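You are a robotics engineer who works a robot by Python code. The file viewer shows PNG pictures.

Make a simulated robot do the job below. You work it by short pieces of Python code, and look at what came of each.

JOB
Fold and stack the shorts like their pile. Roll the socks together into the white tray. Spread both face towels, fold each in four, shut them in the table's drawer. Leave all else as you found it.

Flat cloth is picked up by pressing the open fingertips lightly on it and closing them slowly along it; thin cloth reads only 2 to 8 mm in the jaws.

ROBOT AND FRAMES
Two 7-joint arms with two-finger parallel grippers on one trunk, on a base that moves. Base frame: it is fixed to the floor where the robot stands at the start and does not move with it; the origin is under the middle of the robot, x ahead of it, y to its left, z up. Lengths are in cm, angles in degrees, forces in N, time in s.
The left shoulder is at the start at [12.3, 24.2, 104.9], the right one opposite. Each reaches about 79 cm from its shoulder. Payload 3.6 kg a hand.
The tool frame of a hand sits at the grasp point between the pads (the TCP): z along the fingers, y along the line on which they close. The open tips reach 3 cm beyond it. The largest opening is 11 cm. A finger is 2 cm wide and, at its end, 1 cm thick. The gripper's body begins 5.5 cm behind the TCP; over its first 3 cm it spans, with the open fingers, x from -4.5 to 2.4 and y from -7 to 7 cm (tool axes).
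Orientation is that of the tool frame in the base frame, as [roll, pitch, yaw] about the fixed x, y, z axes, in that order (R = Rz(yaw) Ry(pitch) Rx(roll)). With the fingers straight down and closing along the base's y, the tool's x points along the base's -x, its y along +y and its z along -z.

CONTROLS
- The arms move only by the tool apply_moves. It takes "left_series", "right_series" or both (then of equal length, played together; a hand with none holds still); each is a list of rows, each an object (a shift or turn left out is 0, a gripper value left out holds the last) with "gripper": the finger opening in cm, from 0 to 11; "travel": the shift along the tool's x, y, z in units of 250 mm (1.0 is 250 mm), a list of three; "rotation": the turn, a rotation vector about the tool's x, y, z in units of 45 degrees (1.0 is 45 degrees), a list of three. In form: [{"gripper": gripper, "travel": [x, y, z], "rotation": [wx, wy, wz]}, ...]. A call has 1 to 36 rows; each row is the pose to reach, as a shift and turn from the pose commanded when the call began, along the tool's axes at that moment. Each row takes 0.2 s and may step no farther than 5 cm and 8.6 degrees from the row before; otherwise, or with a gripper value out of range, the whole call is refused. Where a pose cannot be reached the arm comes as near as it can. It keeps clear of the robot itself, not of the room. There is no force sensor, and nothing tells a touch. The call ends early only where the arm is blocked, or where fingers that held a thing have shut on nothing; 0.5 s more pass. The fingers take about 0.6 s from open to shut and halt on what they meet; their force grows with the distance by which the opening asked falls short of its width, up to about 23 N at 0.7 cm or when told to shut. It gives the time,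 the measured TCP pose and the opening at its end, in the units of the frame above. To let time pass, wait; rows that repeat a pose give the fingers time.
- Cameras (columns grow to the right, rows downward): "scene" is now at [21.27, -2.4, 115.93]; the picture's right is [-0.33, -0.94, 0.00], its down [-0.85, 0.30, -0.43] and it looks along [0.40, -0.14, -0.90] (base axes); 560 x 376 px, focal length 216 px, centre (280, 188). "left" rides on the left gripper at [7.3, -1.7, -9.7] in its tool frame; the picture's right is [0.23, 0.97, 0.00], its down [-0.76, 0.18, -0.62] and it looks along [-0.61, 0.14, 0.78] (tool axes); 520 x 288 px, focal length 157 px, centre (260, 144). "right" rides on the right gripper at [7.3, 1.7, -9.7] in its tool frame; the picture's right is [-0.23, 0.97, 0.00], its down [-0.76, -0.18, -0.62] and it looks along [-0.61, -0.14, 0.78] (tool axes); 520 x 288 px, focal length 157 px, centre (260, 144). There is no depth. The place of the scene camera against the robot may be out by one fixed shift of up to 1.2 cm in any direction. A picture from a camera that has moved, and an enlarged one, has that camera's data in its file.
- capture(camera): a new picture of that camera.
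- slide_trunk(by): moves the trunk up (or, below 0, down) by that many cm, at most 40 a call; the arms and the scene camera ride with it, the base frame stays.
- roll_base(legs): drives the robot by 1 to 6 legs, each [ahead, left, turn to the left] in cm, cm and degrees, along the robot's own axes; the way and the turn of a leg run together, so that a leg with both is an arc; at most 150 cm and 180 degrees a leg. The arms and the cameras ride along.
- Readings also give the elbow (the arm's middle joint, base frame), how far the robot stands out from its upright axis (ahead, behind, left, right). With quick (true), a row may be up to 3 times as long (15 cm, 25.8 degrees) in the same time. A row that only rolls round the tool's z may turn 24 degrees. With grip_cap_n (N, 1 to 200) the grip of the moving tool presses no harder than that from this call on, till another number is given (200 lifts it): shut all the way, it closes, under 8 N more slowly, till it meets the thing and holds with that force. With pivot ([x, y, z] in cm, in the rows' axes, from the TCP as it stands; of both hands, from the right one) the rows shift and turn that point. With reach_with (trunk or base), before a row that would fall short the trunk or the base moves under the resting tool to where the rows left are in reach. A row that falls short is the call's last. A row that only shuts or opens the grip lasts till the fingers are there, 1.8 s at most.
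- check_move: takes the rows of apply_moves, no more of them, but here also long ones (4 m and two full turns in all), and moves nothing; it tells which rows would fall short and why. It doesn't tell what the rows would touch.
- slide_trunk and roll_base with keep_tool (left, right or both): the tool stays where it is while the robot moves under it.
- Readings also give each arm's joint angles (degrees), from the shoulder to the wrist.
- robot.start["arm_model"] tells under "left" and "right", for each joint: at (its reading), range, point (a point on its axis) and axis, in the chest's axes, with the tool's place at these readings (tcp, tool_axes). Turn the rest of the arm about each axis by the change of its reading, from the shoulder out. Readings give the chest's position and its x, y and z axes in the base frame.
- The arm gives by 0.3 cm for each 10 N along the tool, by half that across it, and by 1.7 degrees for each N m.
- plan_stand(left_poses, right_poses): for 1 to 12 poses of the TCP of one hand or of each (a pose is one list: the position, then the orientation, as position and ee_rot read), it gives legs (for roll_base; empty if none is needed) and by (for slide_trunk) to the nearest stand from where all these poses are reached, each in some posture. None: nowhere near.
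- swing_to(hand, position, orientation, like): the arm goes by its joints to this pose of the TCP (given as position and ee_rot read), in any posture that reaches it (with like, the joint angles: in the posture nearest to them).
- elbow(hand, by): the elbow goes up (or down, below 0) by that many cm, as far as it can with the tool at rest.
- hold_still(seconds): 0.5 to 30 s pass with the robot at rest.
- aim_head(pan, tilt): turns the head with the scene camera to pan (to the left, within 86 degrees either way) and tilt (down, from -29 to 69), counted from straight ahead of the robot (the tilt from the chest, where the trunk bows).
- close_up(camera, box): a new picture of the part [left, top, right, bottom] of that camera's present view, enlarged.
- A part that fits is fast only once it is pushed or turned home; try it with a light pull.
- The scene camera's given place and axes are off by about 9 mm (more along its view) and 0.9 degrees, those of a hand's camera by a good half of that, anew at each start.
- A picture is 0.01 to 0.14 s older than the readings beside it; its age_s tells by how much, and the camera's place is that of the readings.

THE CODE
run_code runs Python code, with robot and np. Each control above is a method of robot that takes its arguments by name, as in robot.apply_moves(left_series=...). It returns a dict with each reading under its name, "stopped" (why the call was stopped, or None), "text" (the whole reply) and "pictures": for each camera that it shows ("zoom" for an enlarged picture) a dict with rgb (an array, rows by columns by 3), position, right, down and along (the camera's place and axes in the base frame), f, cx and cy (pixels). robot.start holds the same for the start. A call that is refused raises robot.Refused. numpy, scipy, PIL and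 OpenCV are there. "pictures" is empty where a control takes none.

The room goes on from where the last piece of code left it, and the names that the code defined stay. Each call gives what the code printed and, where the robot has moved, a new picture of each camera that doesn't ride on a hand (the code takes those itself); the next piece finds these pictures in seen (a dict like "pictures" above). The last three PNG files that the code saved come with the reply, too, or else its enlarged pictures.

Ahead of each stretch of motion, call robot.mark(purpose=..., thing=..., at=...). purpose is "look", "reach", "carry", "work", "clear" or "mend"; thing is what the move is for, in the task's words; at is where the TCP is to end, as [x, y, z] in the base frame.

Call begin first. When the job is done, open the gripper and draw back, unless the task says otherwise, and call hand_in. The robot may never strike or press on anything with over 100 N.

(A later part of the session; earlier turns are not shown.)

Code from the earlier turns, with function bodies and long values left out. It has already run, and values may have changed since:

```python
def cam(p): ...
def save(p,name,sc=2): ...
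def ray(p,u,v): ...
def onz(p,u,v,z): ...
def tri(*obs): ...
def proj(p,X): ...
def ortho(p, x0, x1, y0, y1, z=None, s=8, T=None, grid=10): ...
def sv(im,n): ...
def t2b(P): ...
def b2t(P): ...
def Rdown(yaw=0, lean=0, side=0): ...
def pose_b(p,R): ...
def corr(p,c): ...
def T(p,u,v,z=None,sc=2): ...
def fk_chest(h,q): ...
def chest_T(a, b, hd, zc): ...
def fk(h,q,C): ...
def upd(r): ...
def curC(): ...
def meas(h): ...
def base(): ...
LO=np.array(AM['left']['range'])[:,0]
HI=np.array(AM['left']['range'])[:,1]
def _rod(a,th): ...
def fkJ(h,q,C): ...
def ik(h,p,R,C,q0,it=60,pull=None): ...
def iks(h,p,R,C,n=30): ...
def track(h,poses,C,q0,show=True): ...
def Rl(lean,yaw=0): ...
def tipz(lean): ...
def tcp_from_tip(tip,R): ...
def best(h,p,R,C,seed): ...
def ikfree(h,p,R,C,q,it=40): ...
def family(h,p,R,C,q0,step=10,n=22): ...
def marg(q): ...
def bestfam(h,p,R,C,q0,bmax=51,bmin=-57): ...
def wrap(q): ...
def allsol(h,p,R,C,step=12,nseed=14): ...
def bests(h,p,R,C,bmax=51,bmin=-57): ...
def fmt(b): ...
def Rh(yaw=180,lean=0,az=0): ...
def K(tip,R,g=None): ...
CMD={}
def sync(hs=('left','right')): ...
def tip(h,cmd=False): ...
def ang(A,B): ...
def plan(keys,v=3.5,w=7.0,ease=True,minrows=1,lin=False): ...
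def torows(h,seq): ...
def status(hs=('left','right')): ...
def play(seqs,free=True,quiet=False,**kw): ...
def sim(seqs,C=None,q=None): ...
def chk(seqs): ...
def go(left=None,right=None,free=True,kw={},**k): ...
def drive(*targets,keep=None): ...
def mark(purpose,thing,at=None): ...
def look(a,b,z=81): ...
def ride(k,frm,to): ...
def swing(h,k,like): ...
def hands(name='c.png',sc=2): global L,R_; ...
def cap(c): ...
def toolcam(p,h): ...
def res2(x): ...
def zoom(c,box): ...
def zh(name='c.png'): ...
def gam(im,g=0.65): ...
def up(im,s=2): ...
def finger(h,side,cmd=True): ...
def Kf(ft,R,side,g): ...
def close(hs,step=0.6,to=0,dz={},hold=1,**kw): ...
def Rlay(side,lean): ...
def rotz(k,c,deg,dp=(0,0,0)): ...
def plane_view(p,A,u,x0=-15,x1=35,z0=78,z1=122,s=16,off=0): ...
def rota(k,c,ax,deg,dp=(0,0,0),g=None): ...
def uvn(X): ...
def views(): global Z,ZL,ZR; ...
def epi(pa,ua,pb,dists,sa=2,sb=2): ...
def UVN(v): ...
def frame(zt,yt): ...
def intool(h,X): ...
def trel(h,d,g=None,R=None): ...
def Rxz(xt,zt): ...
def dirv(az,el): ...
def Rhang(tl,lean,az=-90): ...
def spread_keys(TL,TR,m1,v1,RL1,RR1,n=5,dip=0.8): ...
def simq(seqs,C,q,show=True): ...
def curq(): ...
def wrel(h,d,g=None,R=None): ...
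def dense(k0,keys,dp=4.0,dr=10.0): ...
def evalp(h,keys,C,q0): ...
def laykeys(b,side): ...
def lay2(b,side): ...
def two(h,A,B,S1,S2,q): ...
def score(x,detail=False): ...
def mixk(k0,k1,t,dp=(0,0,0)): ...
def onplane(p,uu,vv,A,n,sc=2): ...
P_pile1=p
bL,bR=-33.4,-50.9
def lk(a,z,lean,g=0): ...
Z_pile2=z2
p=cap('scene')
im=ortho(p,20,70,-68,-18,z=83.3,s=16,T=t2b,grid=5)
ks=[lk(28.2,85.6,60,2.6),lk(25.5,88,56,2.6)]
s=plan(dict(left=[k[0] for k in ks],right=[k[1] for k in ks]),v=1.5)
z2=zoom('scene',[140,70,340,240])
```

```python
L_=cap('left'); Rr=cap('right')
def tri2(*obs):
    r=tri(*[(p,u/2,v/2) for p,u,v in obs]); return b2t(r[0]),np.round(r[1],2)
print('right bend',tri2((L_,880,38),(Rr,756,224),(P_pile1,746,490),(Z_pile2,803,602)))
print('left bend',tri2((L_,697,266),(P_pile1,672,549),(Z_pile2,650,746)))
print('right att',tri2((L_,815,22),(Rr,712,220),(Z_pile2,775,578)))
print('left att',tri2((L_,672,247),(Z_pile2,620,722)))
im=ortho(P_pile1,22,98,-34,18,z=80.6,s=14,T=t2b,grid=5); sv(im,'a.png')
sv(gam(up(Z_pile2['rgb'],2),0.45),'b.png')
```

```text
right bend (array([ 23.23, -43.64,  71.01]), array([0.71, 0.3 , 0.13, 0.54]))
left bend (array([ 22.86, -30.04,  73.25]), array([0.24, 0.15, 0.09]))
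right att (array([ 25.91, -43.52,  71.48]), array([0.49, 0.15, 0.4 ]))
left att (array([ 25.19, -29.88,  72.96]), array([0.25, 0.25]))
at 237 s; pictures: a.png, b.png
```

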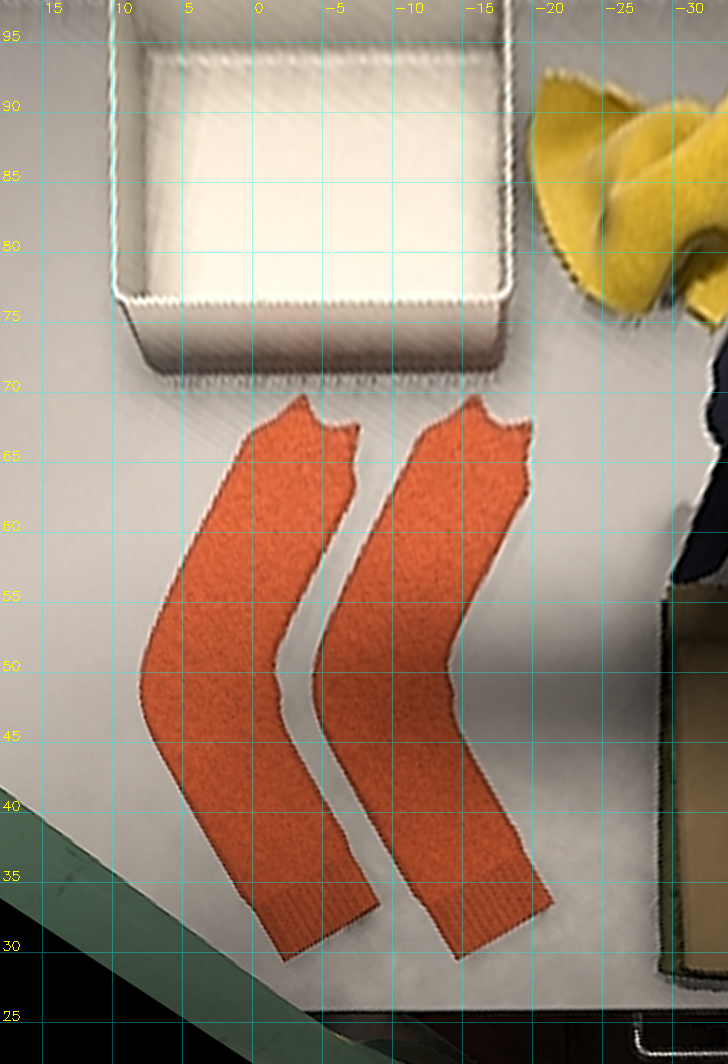

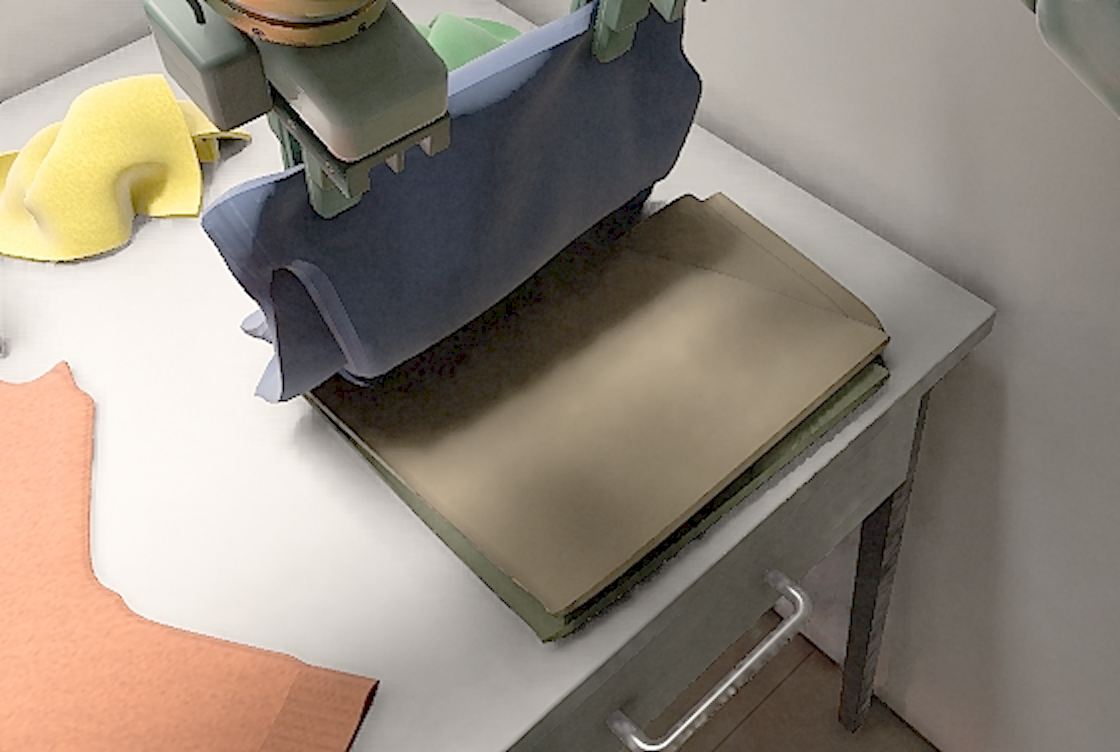

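```python
from scipy.optimize import least_squares
C=chest_T(8,-3,-25,115.6)
# is the wrist spherical?
for j5,j7 in [(0,0),(90,0),(160,160),(-160,-160)]:
    f=fk('right',np.array([60,30,-60,90,j5,0,j7.__float__()]),C); print(j5,j7,np.round(f[0],2),np.round(f[1][:,2],3),np.round(f[1][:,0],2))
def straight(h,C,az,el,z0,a0,q0):
    d=dirv(az,el)
    def res(x):
        f=fk(h,np.r_[x,0,0,0],C); return np.r_[(f[1][:,2]-d)*50,f[0][2]-z0,f[0][0]-a0]
    r=least_squares(res,q0,bounds=(LO[:4]+3,HI[:4]-3)); return r.x,r.cost
for S in [(8,-3,-25),(8,-3,-10),(8,0,0)]:
  C=chest_T(*S,115.6)
  for az in (30,45,60,75):
    for z0,a0 in [(104,45),(104,55)]:
        x,c=straight('right',C,az,0,z0,a0,[60,30,-60,90])
        f=fk('right',np.r_[x,160,0,168],C); g=fk('right',np.r_[x,-160,0,-168],C)
        print(S,az,z0,a0,np.round(x),'%.1f'%c,'tcp',np.round(f[0]),'elb',np.round(f[2][3]),'x+',np.round(f[1][:,0],2),'x-',np.round(g[1][:,0],2))
```

```text
0 0 [ 64.63 -32.94 101.38] [0.91 0.4  0.1 ] [ 0.39 -0.73 -0.56]
90 0 [ 64.63 -32.93 101.38] [0.91 0.4  0.1 ] [-0.15  0.55 -0.82]
160 160 [ 64.63 -32.93 101.4 ] [0.91 0.4  0.1 ] [ 0.39 -0.91  0.1 ]
-160 -160 [ 64.63 -32.94 101.39] [0.91 0.4  0.1 ] [ 0.2  -0.21 -0.96]
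(8, -3, -25) 30 104 45 [ 47.  68. -54. 129.] 0.0 tcp [ 45. -36. 104.] elb [  2. -58. 105.] x+ [ 0.49 -0.85  0.16] x- [ 0.29 -0.5  -0.82]
(8, -3, -25) 30 104 55 [ 69.  53. -71. 111.] 0.0 tcp [ 55. -36. 104.] elb [ 12. -57. 105.] x+ [ 0.49 -0.85  0.21] x- [ 0.31 -0.53 -0.79]
(8, -3, -25) 45 104 45 [ 66.  58. -75. 130.] 0.0 tcp [ 45. -26. 104.] elb [  9. -58. 105.] x+ [ 0.7  -0.7   0.15] x- [ 0.4  -0.4  -0.82]
(8, -3, -25) 45 104 55 [ 76.  40. -81. 111.] 0.0 tcp [ 55. -23. 104.] elb [ 19. -54. 105.] x+ [ 0.69 -0.69  0.21] x- [ 0.44 -0.44 -0.79]
(8, -3, -25) 60 104 45 [ 76.  41. -87. 126.] 0.0 tcp [ 45. -15. 104.] elb [ 19. -55. 105.] x+ [ 0.85 -0.49  0.17] x- [ 0.51 -0.29 -0.81]
(8, -3, -25) 60 104 55 [ 80.  17. -88. 103.] 0.0 tcp [ 55.  -6. 104.] elb [ 29. -46. 105.] x+ [ 0.85 -0.49  0.22] x- [ 0.54 -0.31 -0.78]
(8, -3, -25) 75 104 45 [ 81.  13. -93. 113.] 0.0 tcp [ 45.   1. 104.] elb [ 30. -45. 105.] x+ [ 0.95 -0.25  0.21] x- [ 0.59 -0.16 -0.79]
(8, -3, -25) 75 104 55 [ 82. -19. -93.  78.] 6.4 tcp [ 52.  16. 105.] elb [ 35. -28. 106.] x+ [ 0.92 -0.29  0.26] x- [ 0.62 -0.21 -0.76]
(8, -3, -10) 30 104 45 [-29.  68.  20. 141.] 0.0 tcp [ 45. -35. 104.] elb [  2. -56. 105.] x+ [ 0.5  -0.86  0.09] x- [ 0.26 -0.45 -0.86]
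(8, -3, -10) 30 104 55 [ 25.  71. -28. 123.] 0.0 tcp [ 55. -36. 104.] elb [ 12. -58. 105.] x+ [ 0.49 -0.85  0.18] x- [ 0.3  -0.51 -0.8 ]
(8, -3, -10) 45 104 45 [ 13.  73. -25. 141.] 0.1 tcp [ 45. -26. 104.] elb [ 10. -58. 105.] x+ [ 0.71 -0.7   0.08] x- [ 0.36 -0.36 -0.86]
(8, -3, -10) 45 104 55 [ 55.  64. -61. 124.] 0.0 tcp [ 55. -25. 104.] elb [ 19. -57. 105.] x+ [ 0.7  -0.7   0.18] x- [ 0.42 -0.42 -0.81]
(8, -3, -10) 60 104 45 [ 56.  65. -69. 139.] 0.0 tcp [ 45. -17. 104.] elb [ 19. -57. 105.] x+ [ 0.86 -0.5   0.1 ] x- [ 0.46 -0.26 -0.85]
(8, -3, -10) 60 104 55 [ 73.  48. -80. 119.] 0.0 tcp [ 55. -13. 104.] elb [ 29. -53. 105.] x+ [ 0.85 -0.49  0.19] x- [ 0.52 -0.3  -0.8 ]
(8, -3, -10) 75 104 45 [ 75.  45. -87. 130.] 0.0 tcp [ 45.  -6. 104.] elb [ 30. -52. 105.] x+ [ 0.95 -0.26  0.15] x- [ 0.55 -0.15 -0.82]
(8, -3, -10) 75 104 55 [ 81.  14. -88.  99.] 0.0 tcp [ 55.   8. 104.] elb [ 40. -38. 105.] x+ [ 0.94 -0.25  0.22] x- [ 0.6  -0.16 -0.78]
(8, 0, 0) 30 104 45 [-43.  59.  33. 141.] 8.5 tcp [ 49. -31. 103.] elb [  6. -52. 105.] x+ [ 0.49 -0.87  0.04] x- [ 0.23 -0.42 -0.88]
(8, 0, 0) 30 104 55 [-26.  68.  22. 131.] 0.0 tcp [ 55. -32. 104.] elb [ 12. -54. 105.] x+ [ 0.49 -0.86  0.15] x- [ 0.28 -0.49 -0.82]
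(8, 0, 0) 45 104 45 [-16.  68.   2. 141.] 10.2 tcp [ 49. -21. 102.] elb [ 14. -53. 104.] x+ [ 0.71 -0.7  -0.  ] x- [ 0.31 -0.31 -0.9 ]
(8, 0, 0) 45 104 55 [ 12.  73. -18. 132.] 0.0 tcp [ 55. -22. 104.] elb [ 19. -54. 105.] x+ [ 0.7  -0.7   0.14] x- [ 0.4  -0.4  -0.83]
(8, 0, 0) 60 104 45 [ 26.  70. -41. 141.] 3.8 tcp [ 47. -12. 103.] elb [ 22. -53. 104.] x+ [ 0.87 -0.49  0.02] x- [ 0.4  -0.22 -0.89]
(8, 0, 0) 60 104 55 [ 57.  64. -64. 128.] 0.0 tcp [ 55. -11. 104.] elb [ 29. -51. 105.] x+ [ 0.85 -0.49  0.16] x- [ 0.5  -0.29 -0.82]
(8, 0, 0) 75 104 45 [ 62.  62. -76. 139.] 0.0 tcp [ 45.  -5. 104.] elb [ 30. -50. 105.] x+ [ 0.96 -0.26  0.1 ] x- [ 0.51 -0.14 -0.85]
(8, 0, 0) 75 104 55 [ 76.  40. -83. 116.] 0.0 tcp [ 55.   4. 104.] elb [ 40. -42. 105.] x+ [ 0.95 -0.25  0.2 ] x- [ 0.59 -0.16 -0.79]
at 237 s; pictures: none, as the robot has not moved
```

```python
P1=np.array([34.9,-3.65]); P2=np.array([63.4,-3.2]); DB=np.array([0,-12.35])
def kk(P,z,R,g=4): return K((P[0],P[1],z),R,g)
q0=curq()
def stage(S,yl,yr,show=True):
    C=chest_T(*S,115.6)
    RL=Rh(yl,0); RR=Rh(yr,0)
    qL=np.array([100,20,-95,80,-120,110,0.]); qR=np.array([80,20,-70,90,105,-105,-40.])
    # settle on hover pose
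    eL=evalp('left',[kk(P2,92,RL)],C,qL); eR=evalp('right',[kk(P1,92,RR)],C,qR)
    eL2=evalp('left',[kk(P2,80,RL),kk(P2+DB,80,RL),K((55,-8,112),RL,0),K((57,-4,98),RL,0),K((80,-5,95),Rh(yl,15,0),0),K((82,-5,81),Rh(yl,15,0),0)],C,eL['q'])
    eR2=evalp('right',[kk(P1,80,RR),kk(P1+DB,80,RR)],C,eR['q'])
    print(S,yl,yr,'L',np.round(eL['q']),'err%.1f m%.0f'%(eL2['err'],eL2['marg']),np.round(eL2['q']),'| R',np.round(eR['q']),'err%.1f m%.0f bmin%.0f'%(eR2['err'],eR2['marg'],eR2['bmin']))
for S in [(8,-3,-20),(6,3,-25),(8,5,-30),(8,-3,-10),(4,0,-20)]:
    for yl,yr in [(245,120),(65,120),(245,300)]:
        stage(S,yl,yr)
```

```text
(8, -3, -20) 245 120 L [  90.   38.  -79.   97. -137.  118.  102.] err0.0 m20 [  83.   17.  -76.   42. -143.   86.   86.] | R [  97.   -8.  -91.  115.  123. -111.   19.] err0.0 m16 bmin-45
(8, -3, -20) 65 120 L [ 107.   38. -102.   97. -116.   98.  -67.] err0.0 m34 [  91.   17. -101.   42. -119.   76.  -87.] | R [  97.   -8.  -91.  115.  123. -111.   19.] err0.0 m16 bmin-45
(8, -3, -20) 245 300 L [  90.   38.  -79.   97. -137.  118.  102.] err0.0 m20 [  83.   17.  -76.   42. -143.   86.   86.] | R [ 141.  -17. -114.  115.  134.  -53.  166.] err2.1 m2 bmin-26
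(6, 3, -25) 245 120 L [  91.   35.  -79.   90. -138.  118.  103.] err0.0 m13 [  86.    5.  -74.   15. -140.   80.   79.] | R [  96.   -1.  -89.  116.  123. -113.    9.] err0.0 m22 bmin-43
(6, 3, -25) 65 120 L [ 106.   35. -101.   90. -115.   99.  -67.] err0.0 m13 [  89.    6.  -99.   15. -114.   76.  -98.] | R [  96.   -1.  -89.  116.  123. -113.    9.] err0.0 m22 bmin-43
(6, 3, -25) 245 300 L [  91.   35.  -79.   90. -138.  118.  103.] err0.0 m13 [  86.    5.  -74.   15. -140.   80.   79.] | R [ 126.   -6. -110.  116.  125.  -70.  167.] err0.0 m1 bmin-37
(8, 5, -30) 245 120 L [  89.   41.  -77.   98. -138.  119.  110.] err0.0 m19 [  82.   23.  -76.   47. -145.   88.   94.] | R [  96.   -1.  -90.  118.  124. -113.    7.] err0.0 m22 bmin-42
(8, 5, -30) 65 120 L [ 107.   41. -101.   98. -116.   99.  -60.] err0.0 m35 [  91.   23. -102.   47. -121.   77.  -78.] | R [  96.   -1.  -90.  118.  124. -113.    7.] err0.0 m22 bmin-42
(8, 5, -30) 245 300 L [  89.   41.  -77.   98. -138.  119.  110.] err0.0 m19 [  82.   23.  -76.   47. -145.   88.   94.] | R [ 128.   -7. -110.  118.  125.  -68.  165.] err0.0 m2 bmin-37
(8, -3, -10) 245 120 L [  92.   22.  -81.   84. -137.  117.   96.] err1.7 m9 [  84.   -6.  -67.   16. -148.   78.   77.] | R [  98.    1.  -91.  123.  123. -110.   28.] err0.0 m11 bmin-45
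(8, -3, -10) 65 120 L [ 106.   22. -101.   84. -114.   98.  -74.] err1.7 m9 [  90.   -5. -109.   19. -105.   70.  -98.] | R [  98.    1.  -91.  123.  123. -110.   28.] err0.0 m11 bmin-45
(8, -3, -10) 245 300 L [  92.   22.  -81.   84. -137.  117.   96.] err1.7 m9 [  84.   -6.  -67.   16. -148.   78.   77.] | R [  80.   -0.  -79.  123.  133. -142. -135.] err0.0 m11 bmin-43
(4, 0, -20) 245 120 L [  92.   31.  -80.   82. -137.  117.   96.] err2.0 m6 [  85.    4.  -70.   17. -143.   76.   78.] | R [  96.   -2.  -89.  112.  123. -113.   11.] err0.0 m22 bmin-44
(4, 0, -20) 65 120 L [ 106.   30. -102.   82. -114.   99.  -75.] err2.0 m6 [  90.    3. -111.   16. -100.   69.  -99.] | R [  96.   -2.  -89.  112.  123. -113.   11.] err0.0 m22 bmin-44
(4, 0, -20) 245 300 L [  92.   31.  -80.   82. -137.  117.   96.] err2.0 m6 [  85.    4.  -70.   17. -143.   76.   78.] | R [ 126.   -7. -111.  112.  127.  -70.  169.] err0.0 m2 bmin-36
at 237 s; pictures: none, as the robot has not moved
```

```python
S0=tuple(base()); SS=(8,2,-27)
RL=Rh(65,0); RR=Rh(120,0)
kL=ride(kk(P2,92,RL),SS,S0); kR=ride(kk(P1,92,RR),SS,S0)
print(kL[0],kR[0])
cL=(CMD['left'][0],CMD['left'][1],2.6); cR=(CMD['right'][0],CMD['right'][1],2.6)
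s=plan(dict(left=[mixk(cL,kL,0.55,(0,0,4)),kL],right=[mixk(cR,kR,0.4,(1,0,3)),kR]),v=3.0)
sim(s); chk(s)
```

```text
[ 41.14 -35.69  95.  ] [ 14.69 -25.06  95.  ]
   left 0 [ 24. -34.  90.] [ 113.   -9. -126.  115. -148.  131.   34.] err0.0 elb [ 30. -28. 120.]
   left 2 [ 27. -34.  94.] [ 118.    4. -122.  122. -146.  122.   24.] err0.0 elb [ 35. -23. 123.]
   left 4 [ 30. -34.  96.] [ 121.   19. -118.  124. -140.  111.    9.] err0.0 elb [ 40. -17. 125.]
   left 6 [ 34. -35.  97.] [ 121.   30. -115.  121. -132.  100.   -9.] err0.0 elb [ 43. -12. 124.]
   left 8 [ 37. -35.  96.] [ 119.   36. -114.  115. -123.   93.  -27.] err0.0 elb [ 45.  -9. 123.]
   left 10 [ 40. -35.  96.] [ 117.   40. -113.  106. -113.   90.  -46.] err0.0 elb [ 46.  -8. 122.]
   left 12 [ 41. -36.  95.] [ 115.   40. -113.   99. -107.   90.  -59.] err0.0 elb [ 46.  -8. 121.]
   left max elbow b -8 min -28, minz 120 maxerr 0.0 minmarg 14
   right 0 [ 23. -50.  90.] [ 55.  35. -63. 116.  53. -59. -51.] err0.0 elb [-20. -57.  97.]
   right 2 [ 22. -48.  93.] [ 61.  33. -65. 120.  62. -75. -42.] err0.0 elb [-18. -58.  99.]
   right 4 [ 22. -44.  94.] [ 68.  28. -68. 123.  72. -90. -30.] err0.0 elb [-15. -58. 101.]
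   right 6 [ 20. -40.  95.] [  74.   22.  -73.  125.   84. -103.  -17.] err0.0 elb [-10. -58. 103.]
   right 8 [ 19. -35.  95.] [  83.   13.  -80.  123.  100. -113.   -3.] err0.0 elb [ -5. -57. 107.]
   right 10 [ 16. -29.  95.] [  91.    3.  -86.  120.  116. -116.    8.] err0.0 elb [ -0. -54. 110.]
   right 12 [ 15. -25.  95.] [  94.   -5.  -89.  117.  124. -116.   13.] err0.0 elb [  3. -51. 112.]
   right max elbow b -51 min -58, minz 97 maxerr 0.0 minmarg 18
every row is in reach
at 237 s; pictures: scene
```

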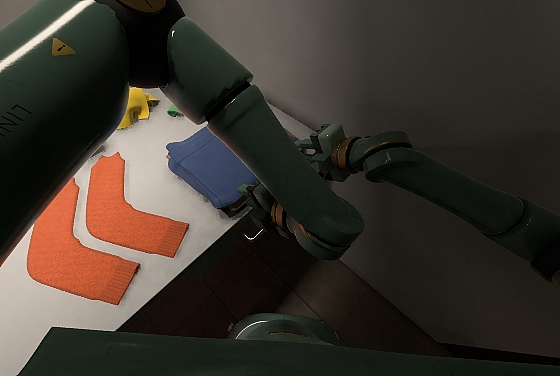

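```python
mark('reach','socks',(P2[0],P2[1],95))
play(s)
hands('c.png')
p=cap('scene')
z2=zoom('scene',[140,70,340,240]); sv(gam(up(z2['rgb'],2),0.7),'b.png')
```

```text
rows 13 t 240.4
  left tip [ 41.14 -35.67  92.05] d [0.01 0.03 0.05] dR0.3 w 3.88 elb [ 46.  -8. 121.] q [117, 40, -115, 99, -105, 88, -58]
  right tip [ 14.67 -25.07  91.84] d [-0.01 -0.   -0.16] dR0.2 w 3.88 elb [  3. -51. 112.] q [95, -5, -89, 117, 124, -114, 12]
at 240 s; pictures: scene, c.png, b.png
```

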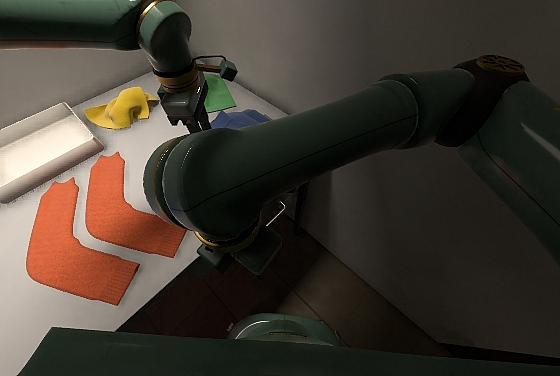

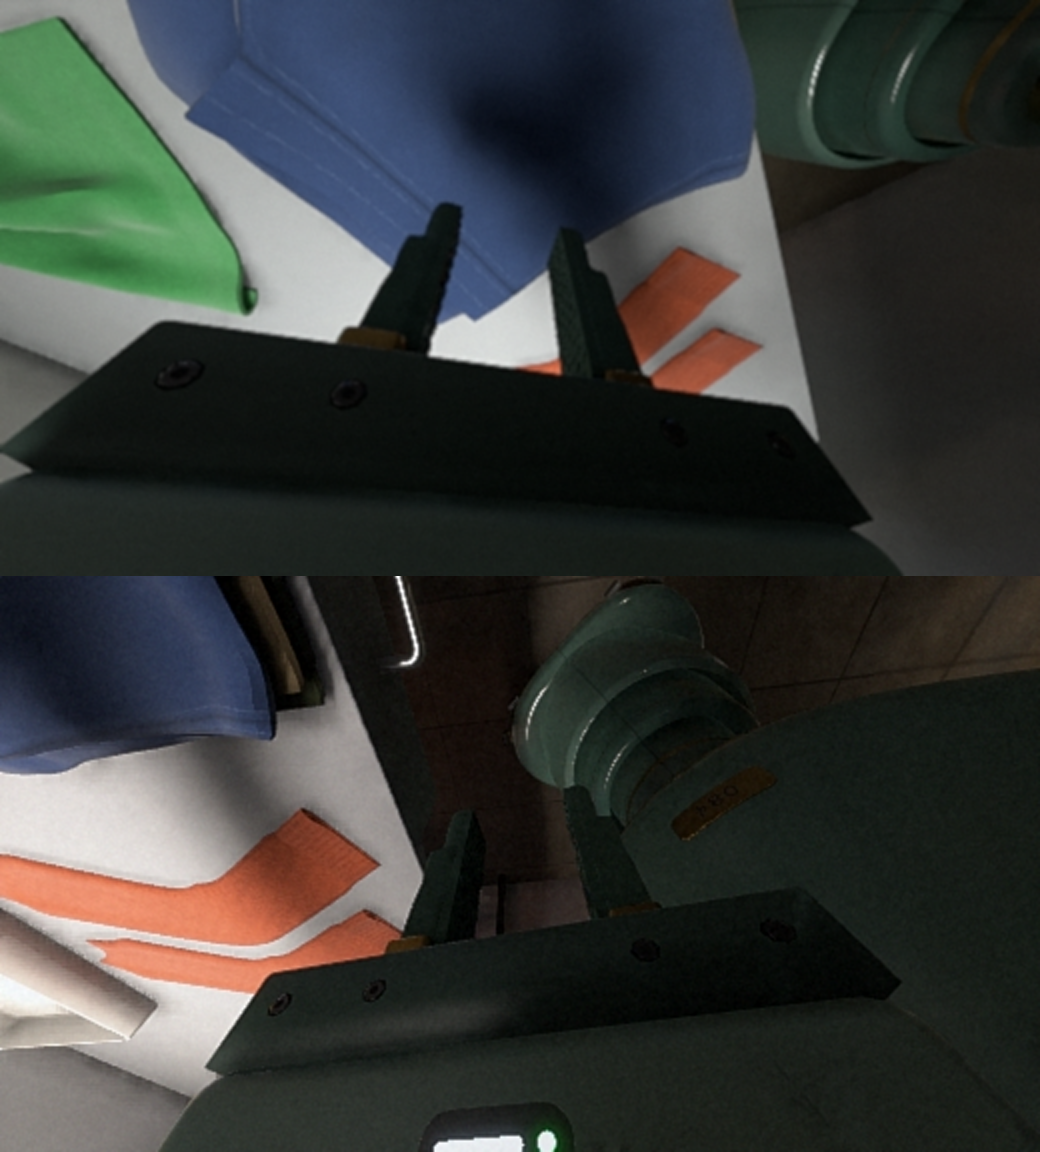

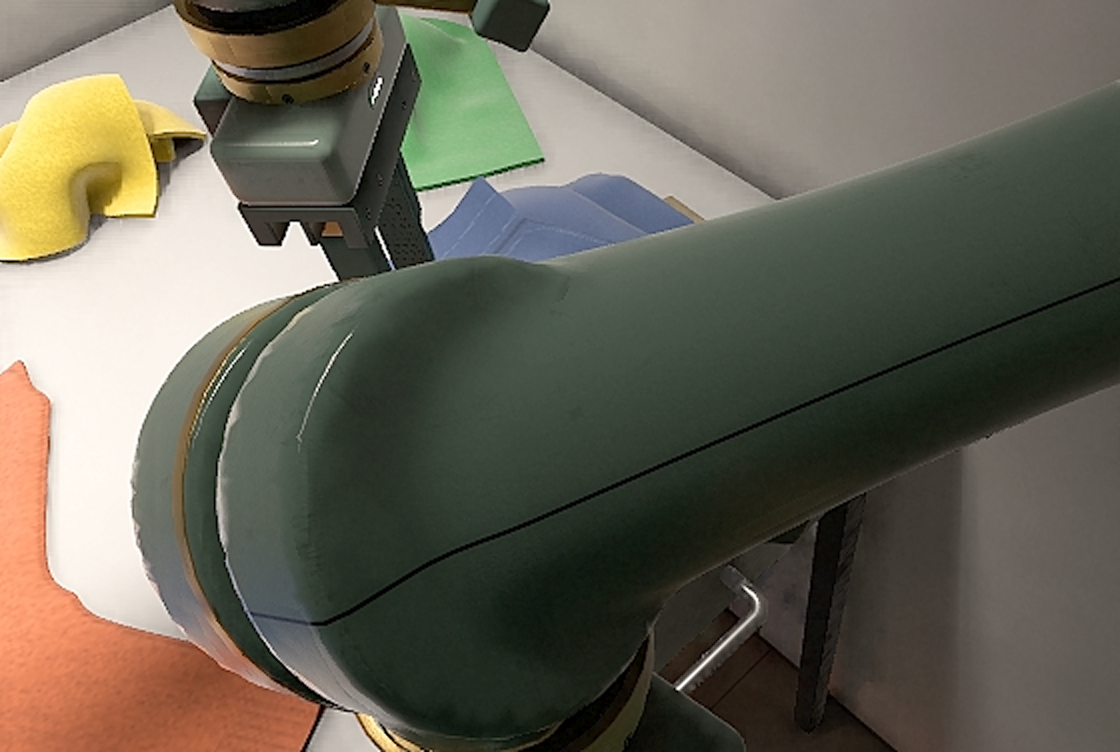

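```python
drive(SS); status()
hands('c.png')
p=cap('scene'); save(p,'a.png',2)
L_=cap('left'); Rr=cap('right')
sv(np.hstack([ortho(x,24,74,-24,12,z=80.6,s=11,T=t2b,grid=5) for x in (p,L_,Rr)]),'b.png')
```

```text
base [  7.9    1.76 -27.2 ] None [57.0, 32.0, 50.0, 30.0]
  left tip [63.43 -3.21 91.95] d [0. 0. 0.] dR0.0 w 3.88 elb [ 57.  24. 121.] q [117, 40, -115, 99, -105, 88, -58]
  right tip [34.99 -3.65 91.85] d [0. 0. 0.] dR0.0 w 3.88 elb [ 34. -33. 112.] q [95, -5, -89, 117, 124, -114, 12]
at 242 s; pictures: scene, c.png, a.png, b.png
```

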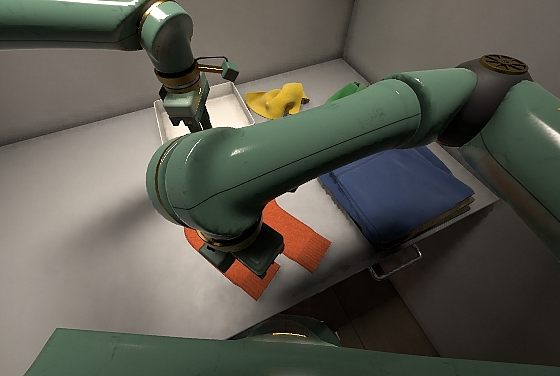

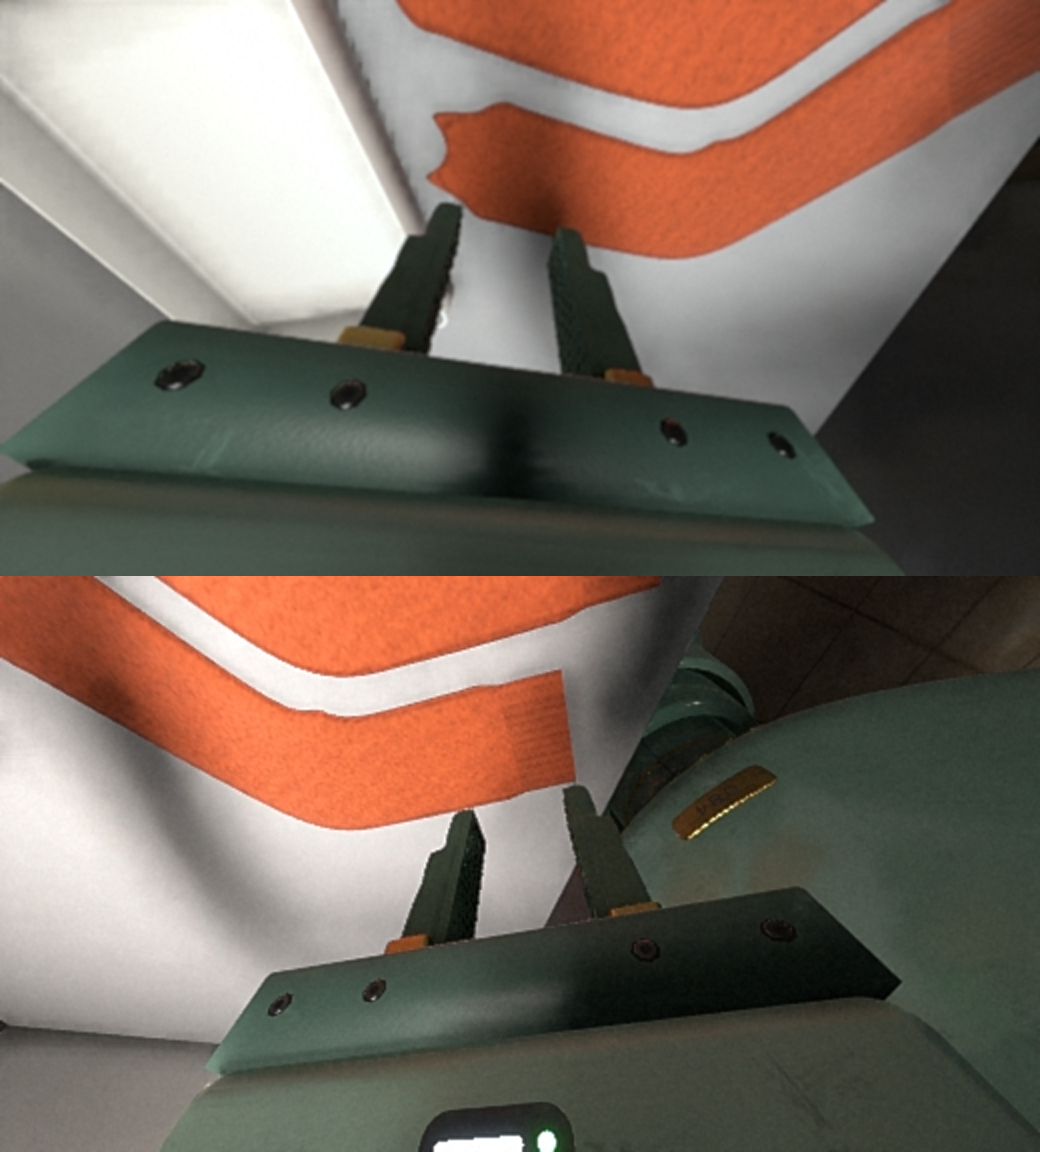

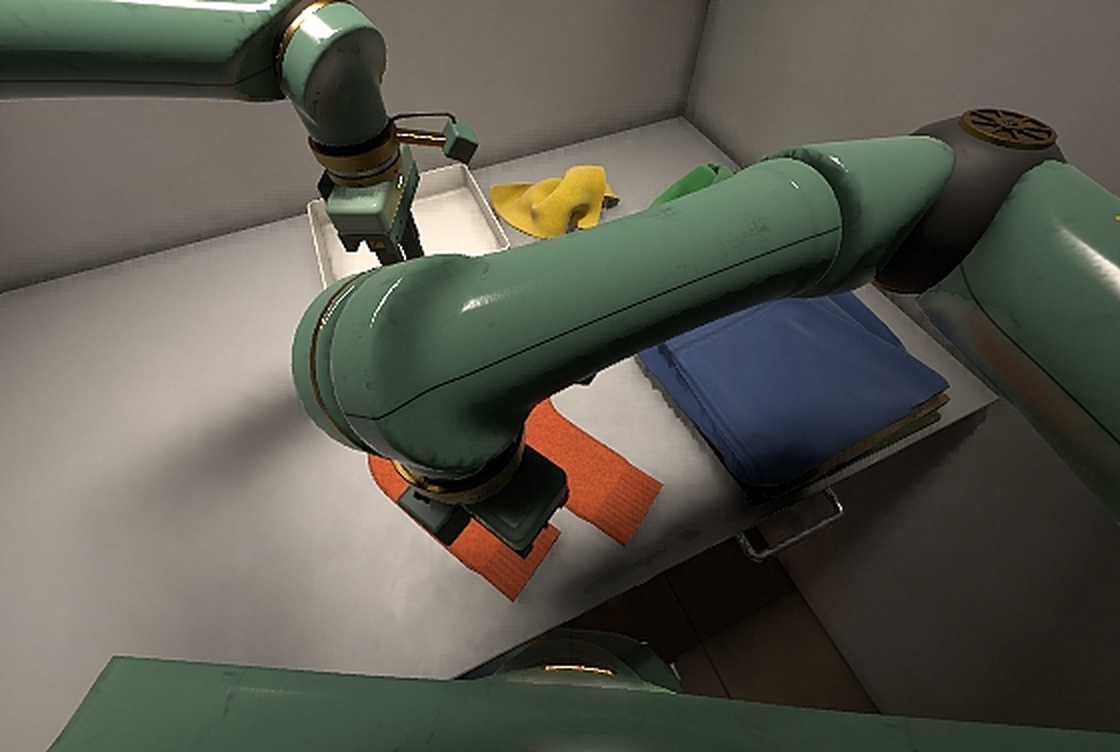

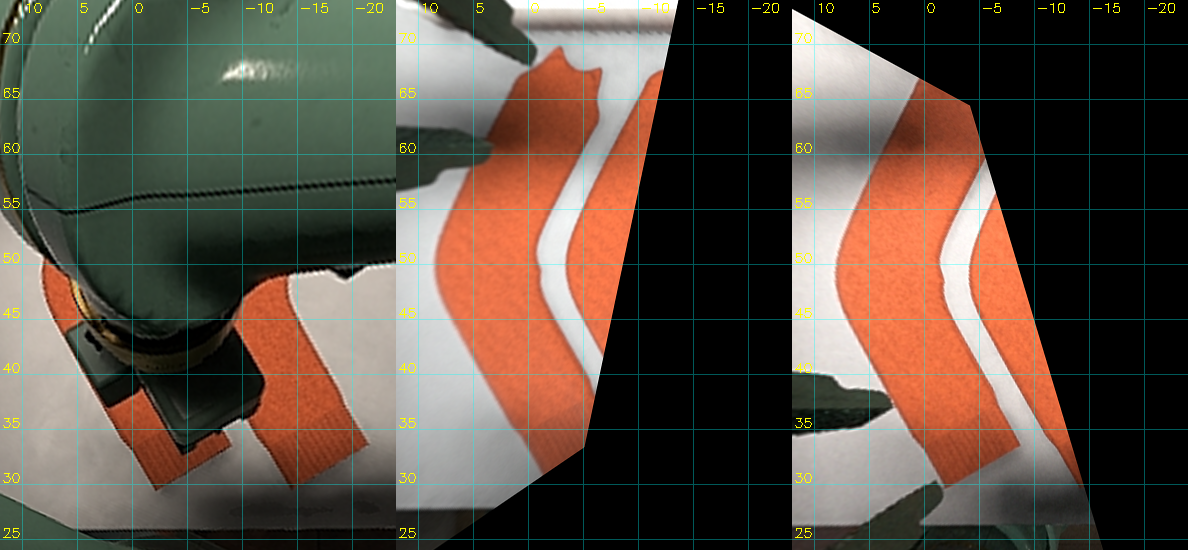

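```python
P2=np.array([63.2,-2.5]); P1=np.array([35.1,-3.25])
mark('reach','socks',(P2[0],P2[1],83))
s=plan(dict(left=[kk(P2,81.5,RL,5),kk(P2,79.95,RL,5)],right=[kk(P1,81.8,RR,5),kk(P1,80.3,RR,5)]),v=2.6)
play(s,free=False)
hands('c.png')
```

```text
rows 7 t 244.0
  left tip [63.18 -2.55 80.  ] d [-0.01 -0.04  0.05] dR0.1 w 4.96 elb [ 58.  23. 115.] q [102, 38, -117, 95, -112, 75, -52]
  right tip [35.07 -3.34 80.31] d [-0.04 -0.08  0.01] dR0.2 w 4.96 elb [ 32. -32. 103.] q [78, -4, -100, 111, 102, -110, 5]
at 244 s; pictures: scene, c.png
```

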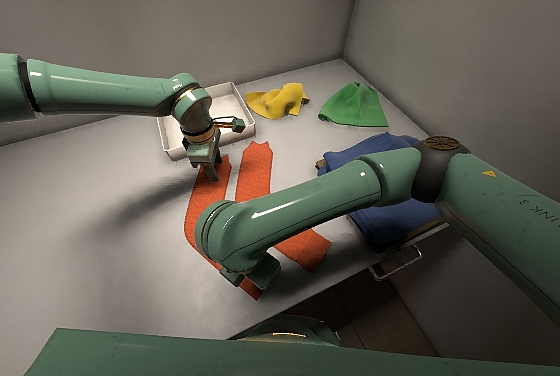

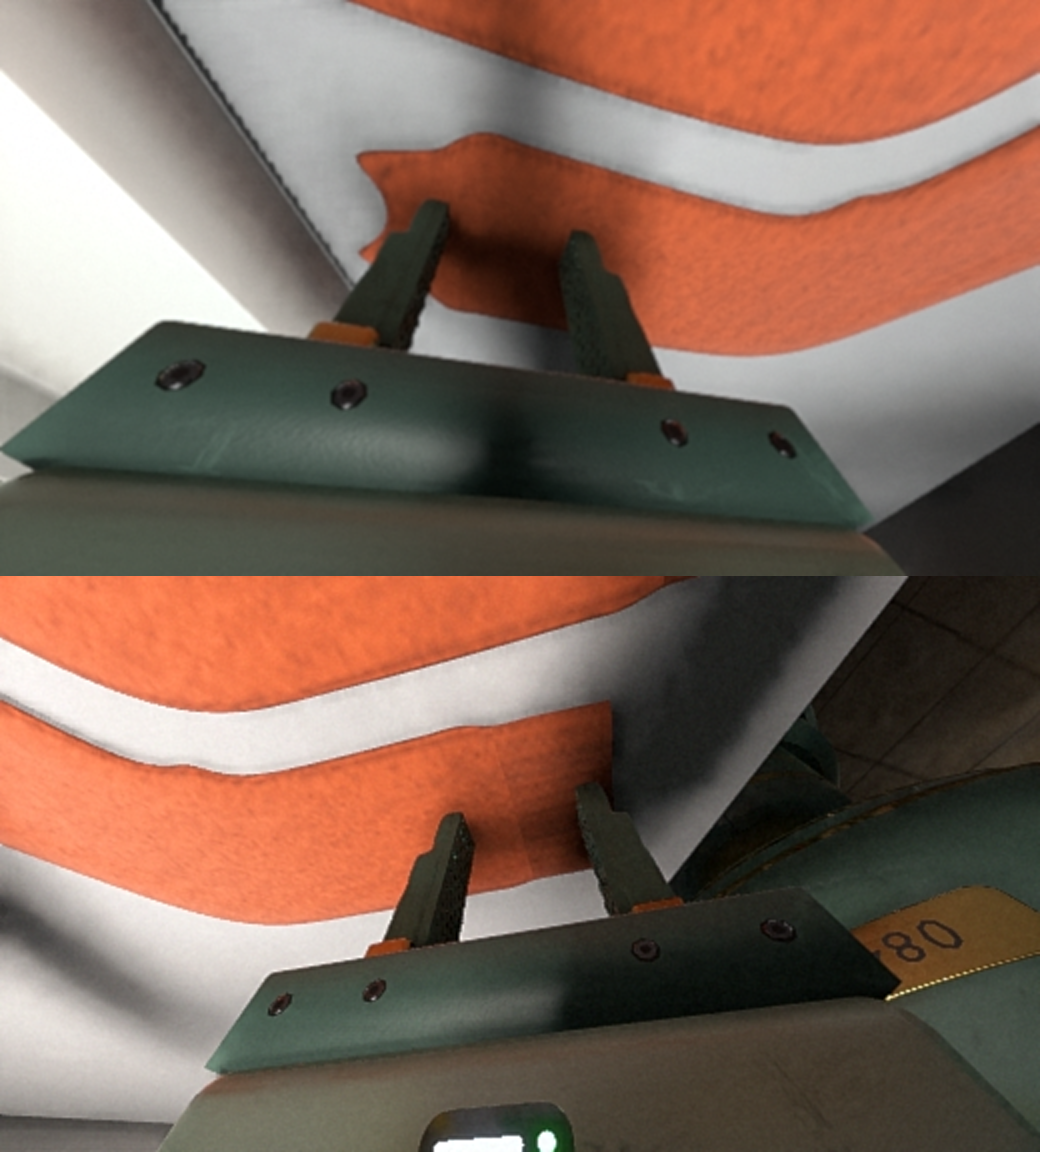

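```python
uF=dirv(-25,0)[:2]; uL=dirv(30,0)[:2]   # foot: heel->toe ; leg: cuff->heel
P2c=P2-uF*2.2; P1c=P1+uL*2.2
mark('work','socks',(P2c[0],P2c[1],83))
s=plan(dict(left=[kk(P2,79.78,RL,5),kk(P2c,79.78,RL,0.6),kk(P2c,79.78,RL,0)],right=[kk(P1,80.1,RR,5),kk(P1c,80.1,RR,0.6),kk(P1c,80.1,RR,0)]),v=0.4,ease=False,lin=True)
print(len(s['left']),[round(float(x[2]),1) for x in s['left']],[round(float(x[0][2]),2) for x in s['left']])
```

```text
7 [4.7, 4.0, 3.3, 2.6, 1.9, 1.1, 0.0] [82.78, 82.78, 82.78, 82.78, 82.78, 82.78, 82.78]
at 244 s; pictures: none, as the robot has not moved
```

```python
play(s,free=False)
hands('c.png')
```

```text
rows 7 t 245.9
  left tip [61.16 -1.62 79.86] d [-0.06 -0.06  0.08] dR0.3 w 0.37 elb [ 57.  24. 115.] q [102, 40, -118, 101, -115, 75, -48]
  right tip [36.89 -2.24 80.23] d [-0.11 -0.1   0.13] dR0.3 w 0.41 elb [ 32. -31. 103.] q [77, -6, -98, 106, 103, -111, 2]
at 246 s; pictures: scene, c.png
```

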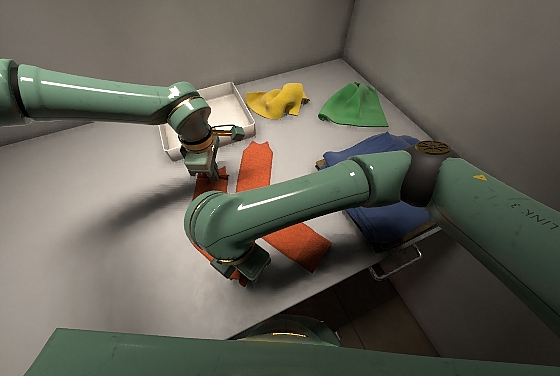

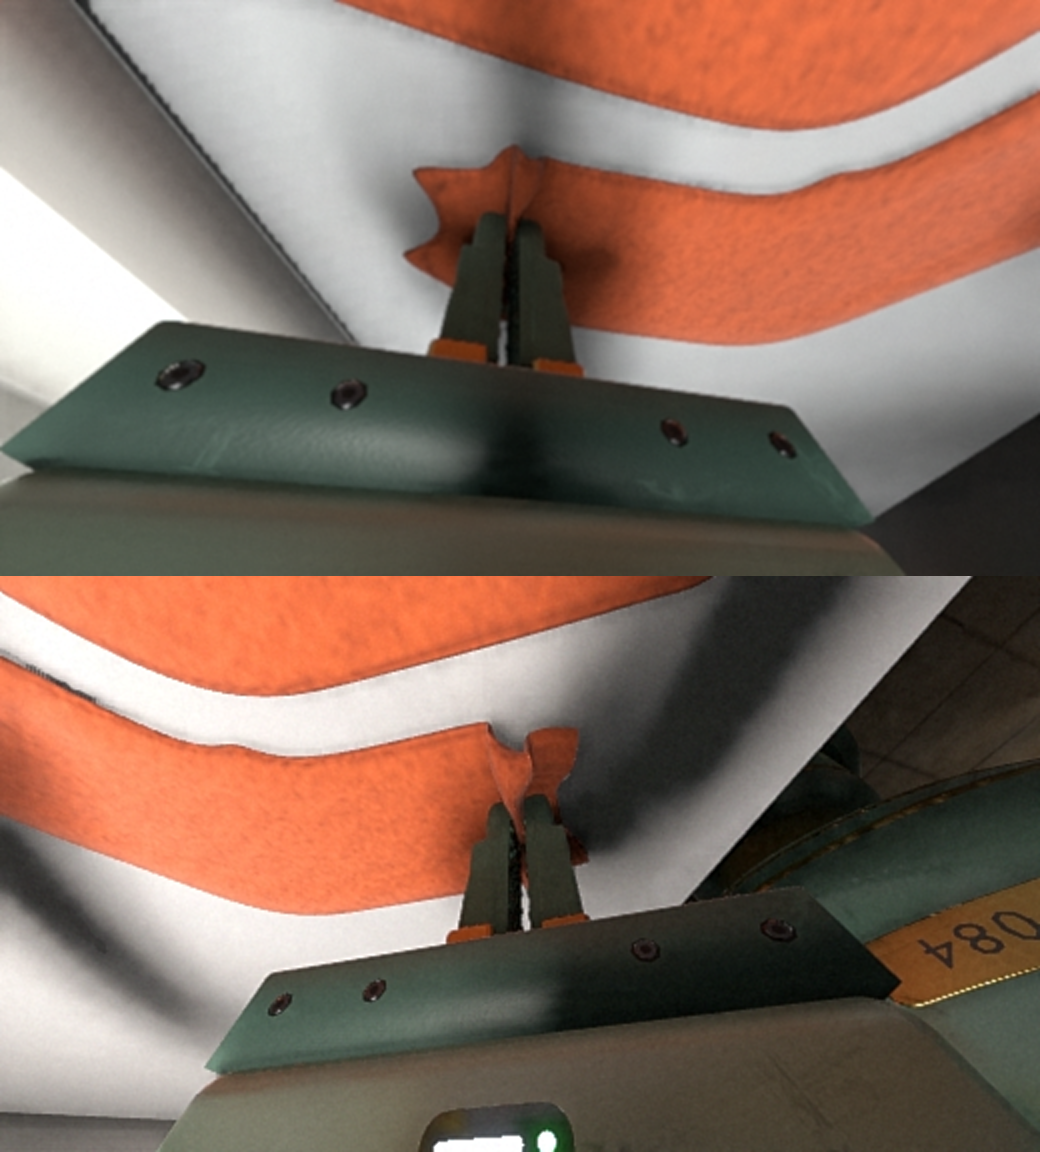

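```python
mark('carry','socks',(P2c[0],P2c[1]-12.35,84))
def arc(P,z0,R): return [kk(P+DB*0.1,z0+4.2,R,0),kk(P+DB*0.45,z0+5.5,R,0),kk(P+DB*0.8,z0+3.2,R,0),kk(P+DB,z0+0.9,R,0)]
s=plan(dict(left=arc(P2c,79.8,RL),right=arc(P1c,80.2,RR)),v=1.3)
play(s,free=False)
hands('c.png')
p=cap('scene'); L_=cap('left'); Rr=cap('right')
sv(np.hstack([ortho(x,24,74,-26,10,z=80.8,s=11,T=t2b,grid=5) for x in (p,L_,Rr)]),'b.png')
```

```text
rows 15 t 249.3
  left tip [ 61.16 -14.03  80.74] d [-0.04 -0.11  0.04] dR0.1 w 0.37 elb [ 57.  12. 114.] q [100, 19, -113, 80, -109, 80, -50]
  right tip [ 36.98 -14.63  81.07] d [-0.03 -0.13 -0.03] dR0.2 w 0.41 elb [ 27. -42. 103.] q [78, 16, -93, 118, 103, -112, -8]
at 250 s; pictures: scene, c.png, b.png
```

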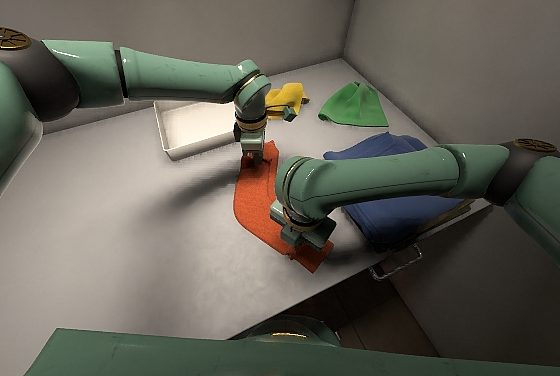

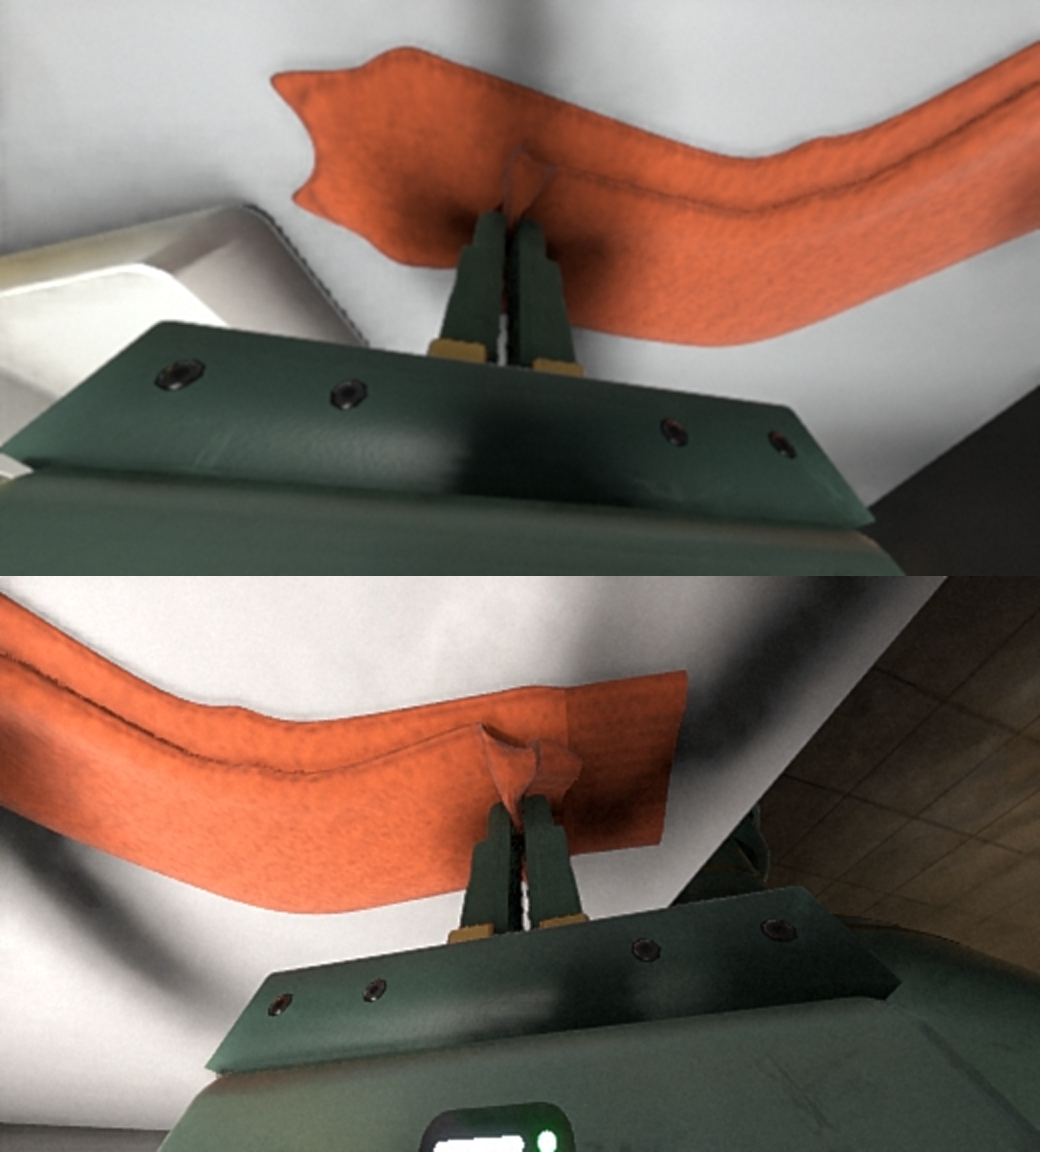

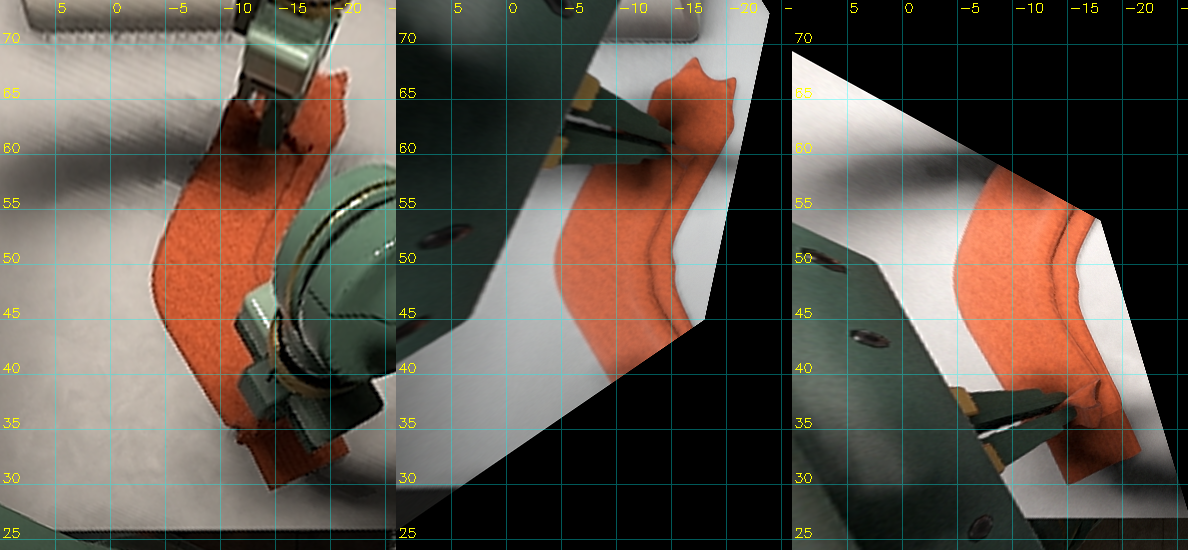

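```python
Q2=P2c+DB+np.array([-0.5,-1.7]); Q1=P1c+DB+np.array([0.2,-1.0])
s=plan(dict(left=[kk((Q2+P2c+DB)/2,82.2,RL,0),kk(Q2,80.7,RL,0)],right=[kk((Q1+P1c+DB)/2,82.4,RR,0),kk(Q1,81.0,RR,0)]),v=1.0)
play(s,free=False)
mark('clear','socks',(Q1[0],Q1[1],90))
Q2o=Q2+uF*2.4; Q1o=Q1-uL*2.2
s=plan(dict(left=[kk(Q2o,80.7,RL,5.3)],right=[kk(Q1o,81.0,RR,5)]),v=0.6,ease=False,lin=True)
play(s,free=False)
hands('c.png')
p=cap('scene'); L_=cap('left'); Rr=cap('right')
sv(np.hstack([ortho(x,24,74,-26,10,z=80.8,s=11,T=t2b,grid=5) for x in (p,L_,Rr)]),'b.png')
```

```text
rows 5 t 250.8
  left tip [ 60.67 -15.78  80.73] d [-0.04 -0.16  0.03] dR0.1 w 0.37 elb [ 56.  11. 113.] q [99, 16, -112, 77, -108, 80, -50]
  right tip [ 37.16 -15.61  81.  ] d [-0.05 -0.12  0.  ] dR0.2 w 0.41 elb [ 26. -43. 103.] q [78, 18, -93, 119, 103, -111, -10]
rows 5 t 252.3
  left tip [ 62.86 -16.73  80.76] d [-0.01 -0.1   0.06] dR0.3 w 5.27 elb [ 56.  10. 113.] q [98, 13, -112, 68, -106, 81, -57]
  right tip [ 35.25 -16.7   81.  ] d [-0.06 -0.12  0.  ] dR0.3 w 5.0 elb [ 25. -44. 103.] q [77, 22, -93, 123, 102, -112, -9]
at 252 s; pictures: scene, c.png, b.png
```

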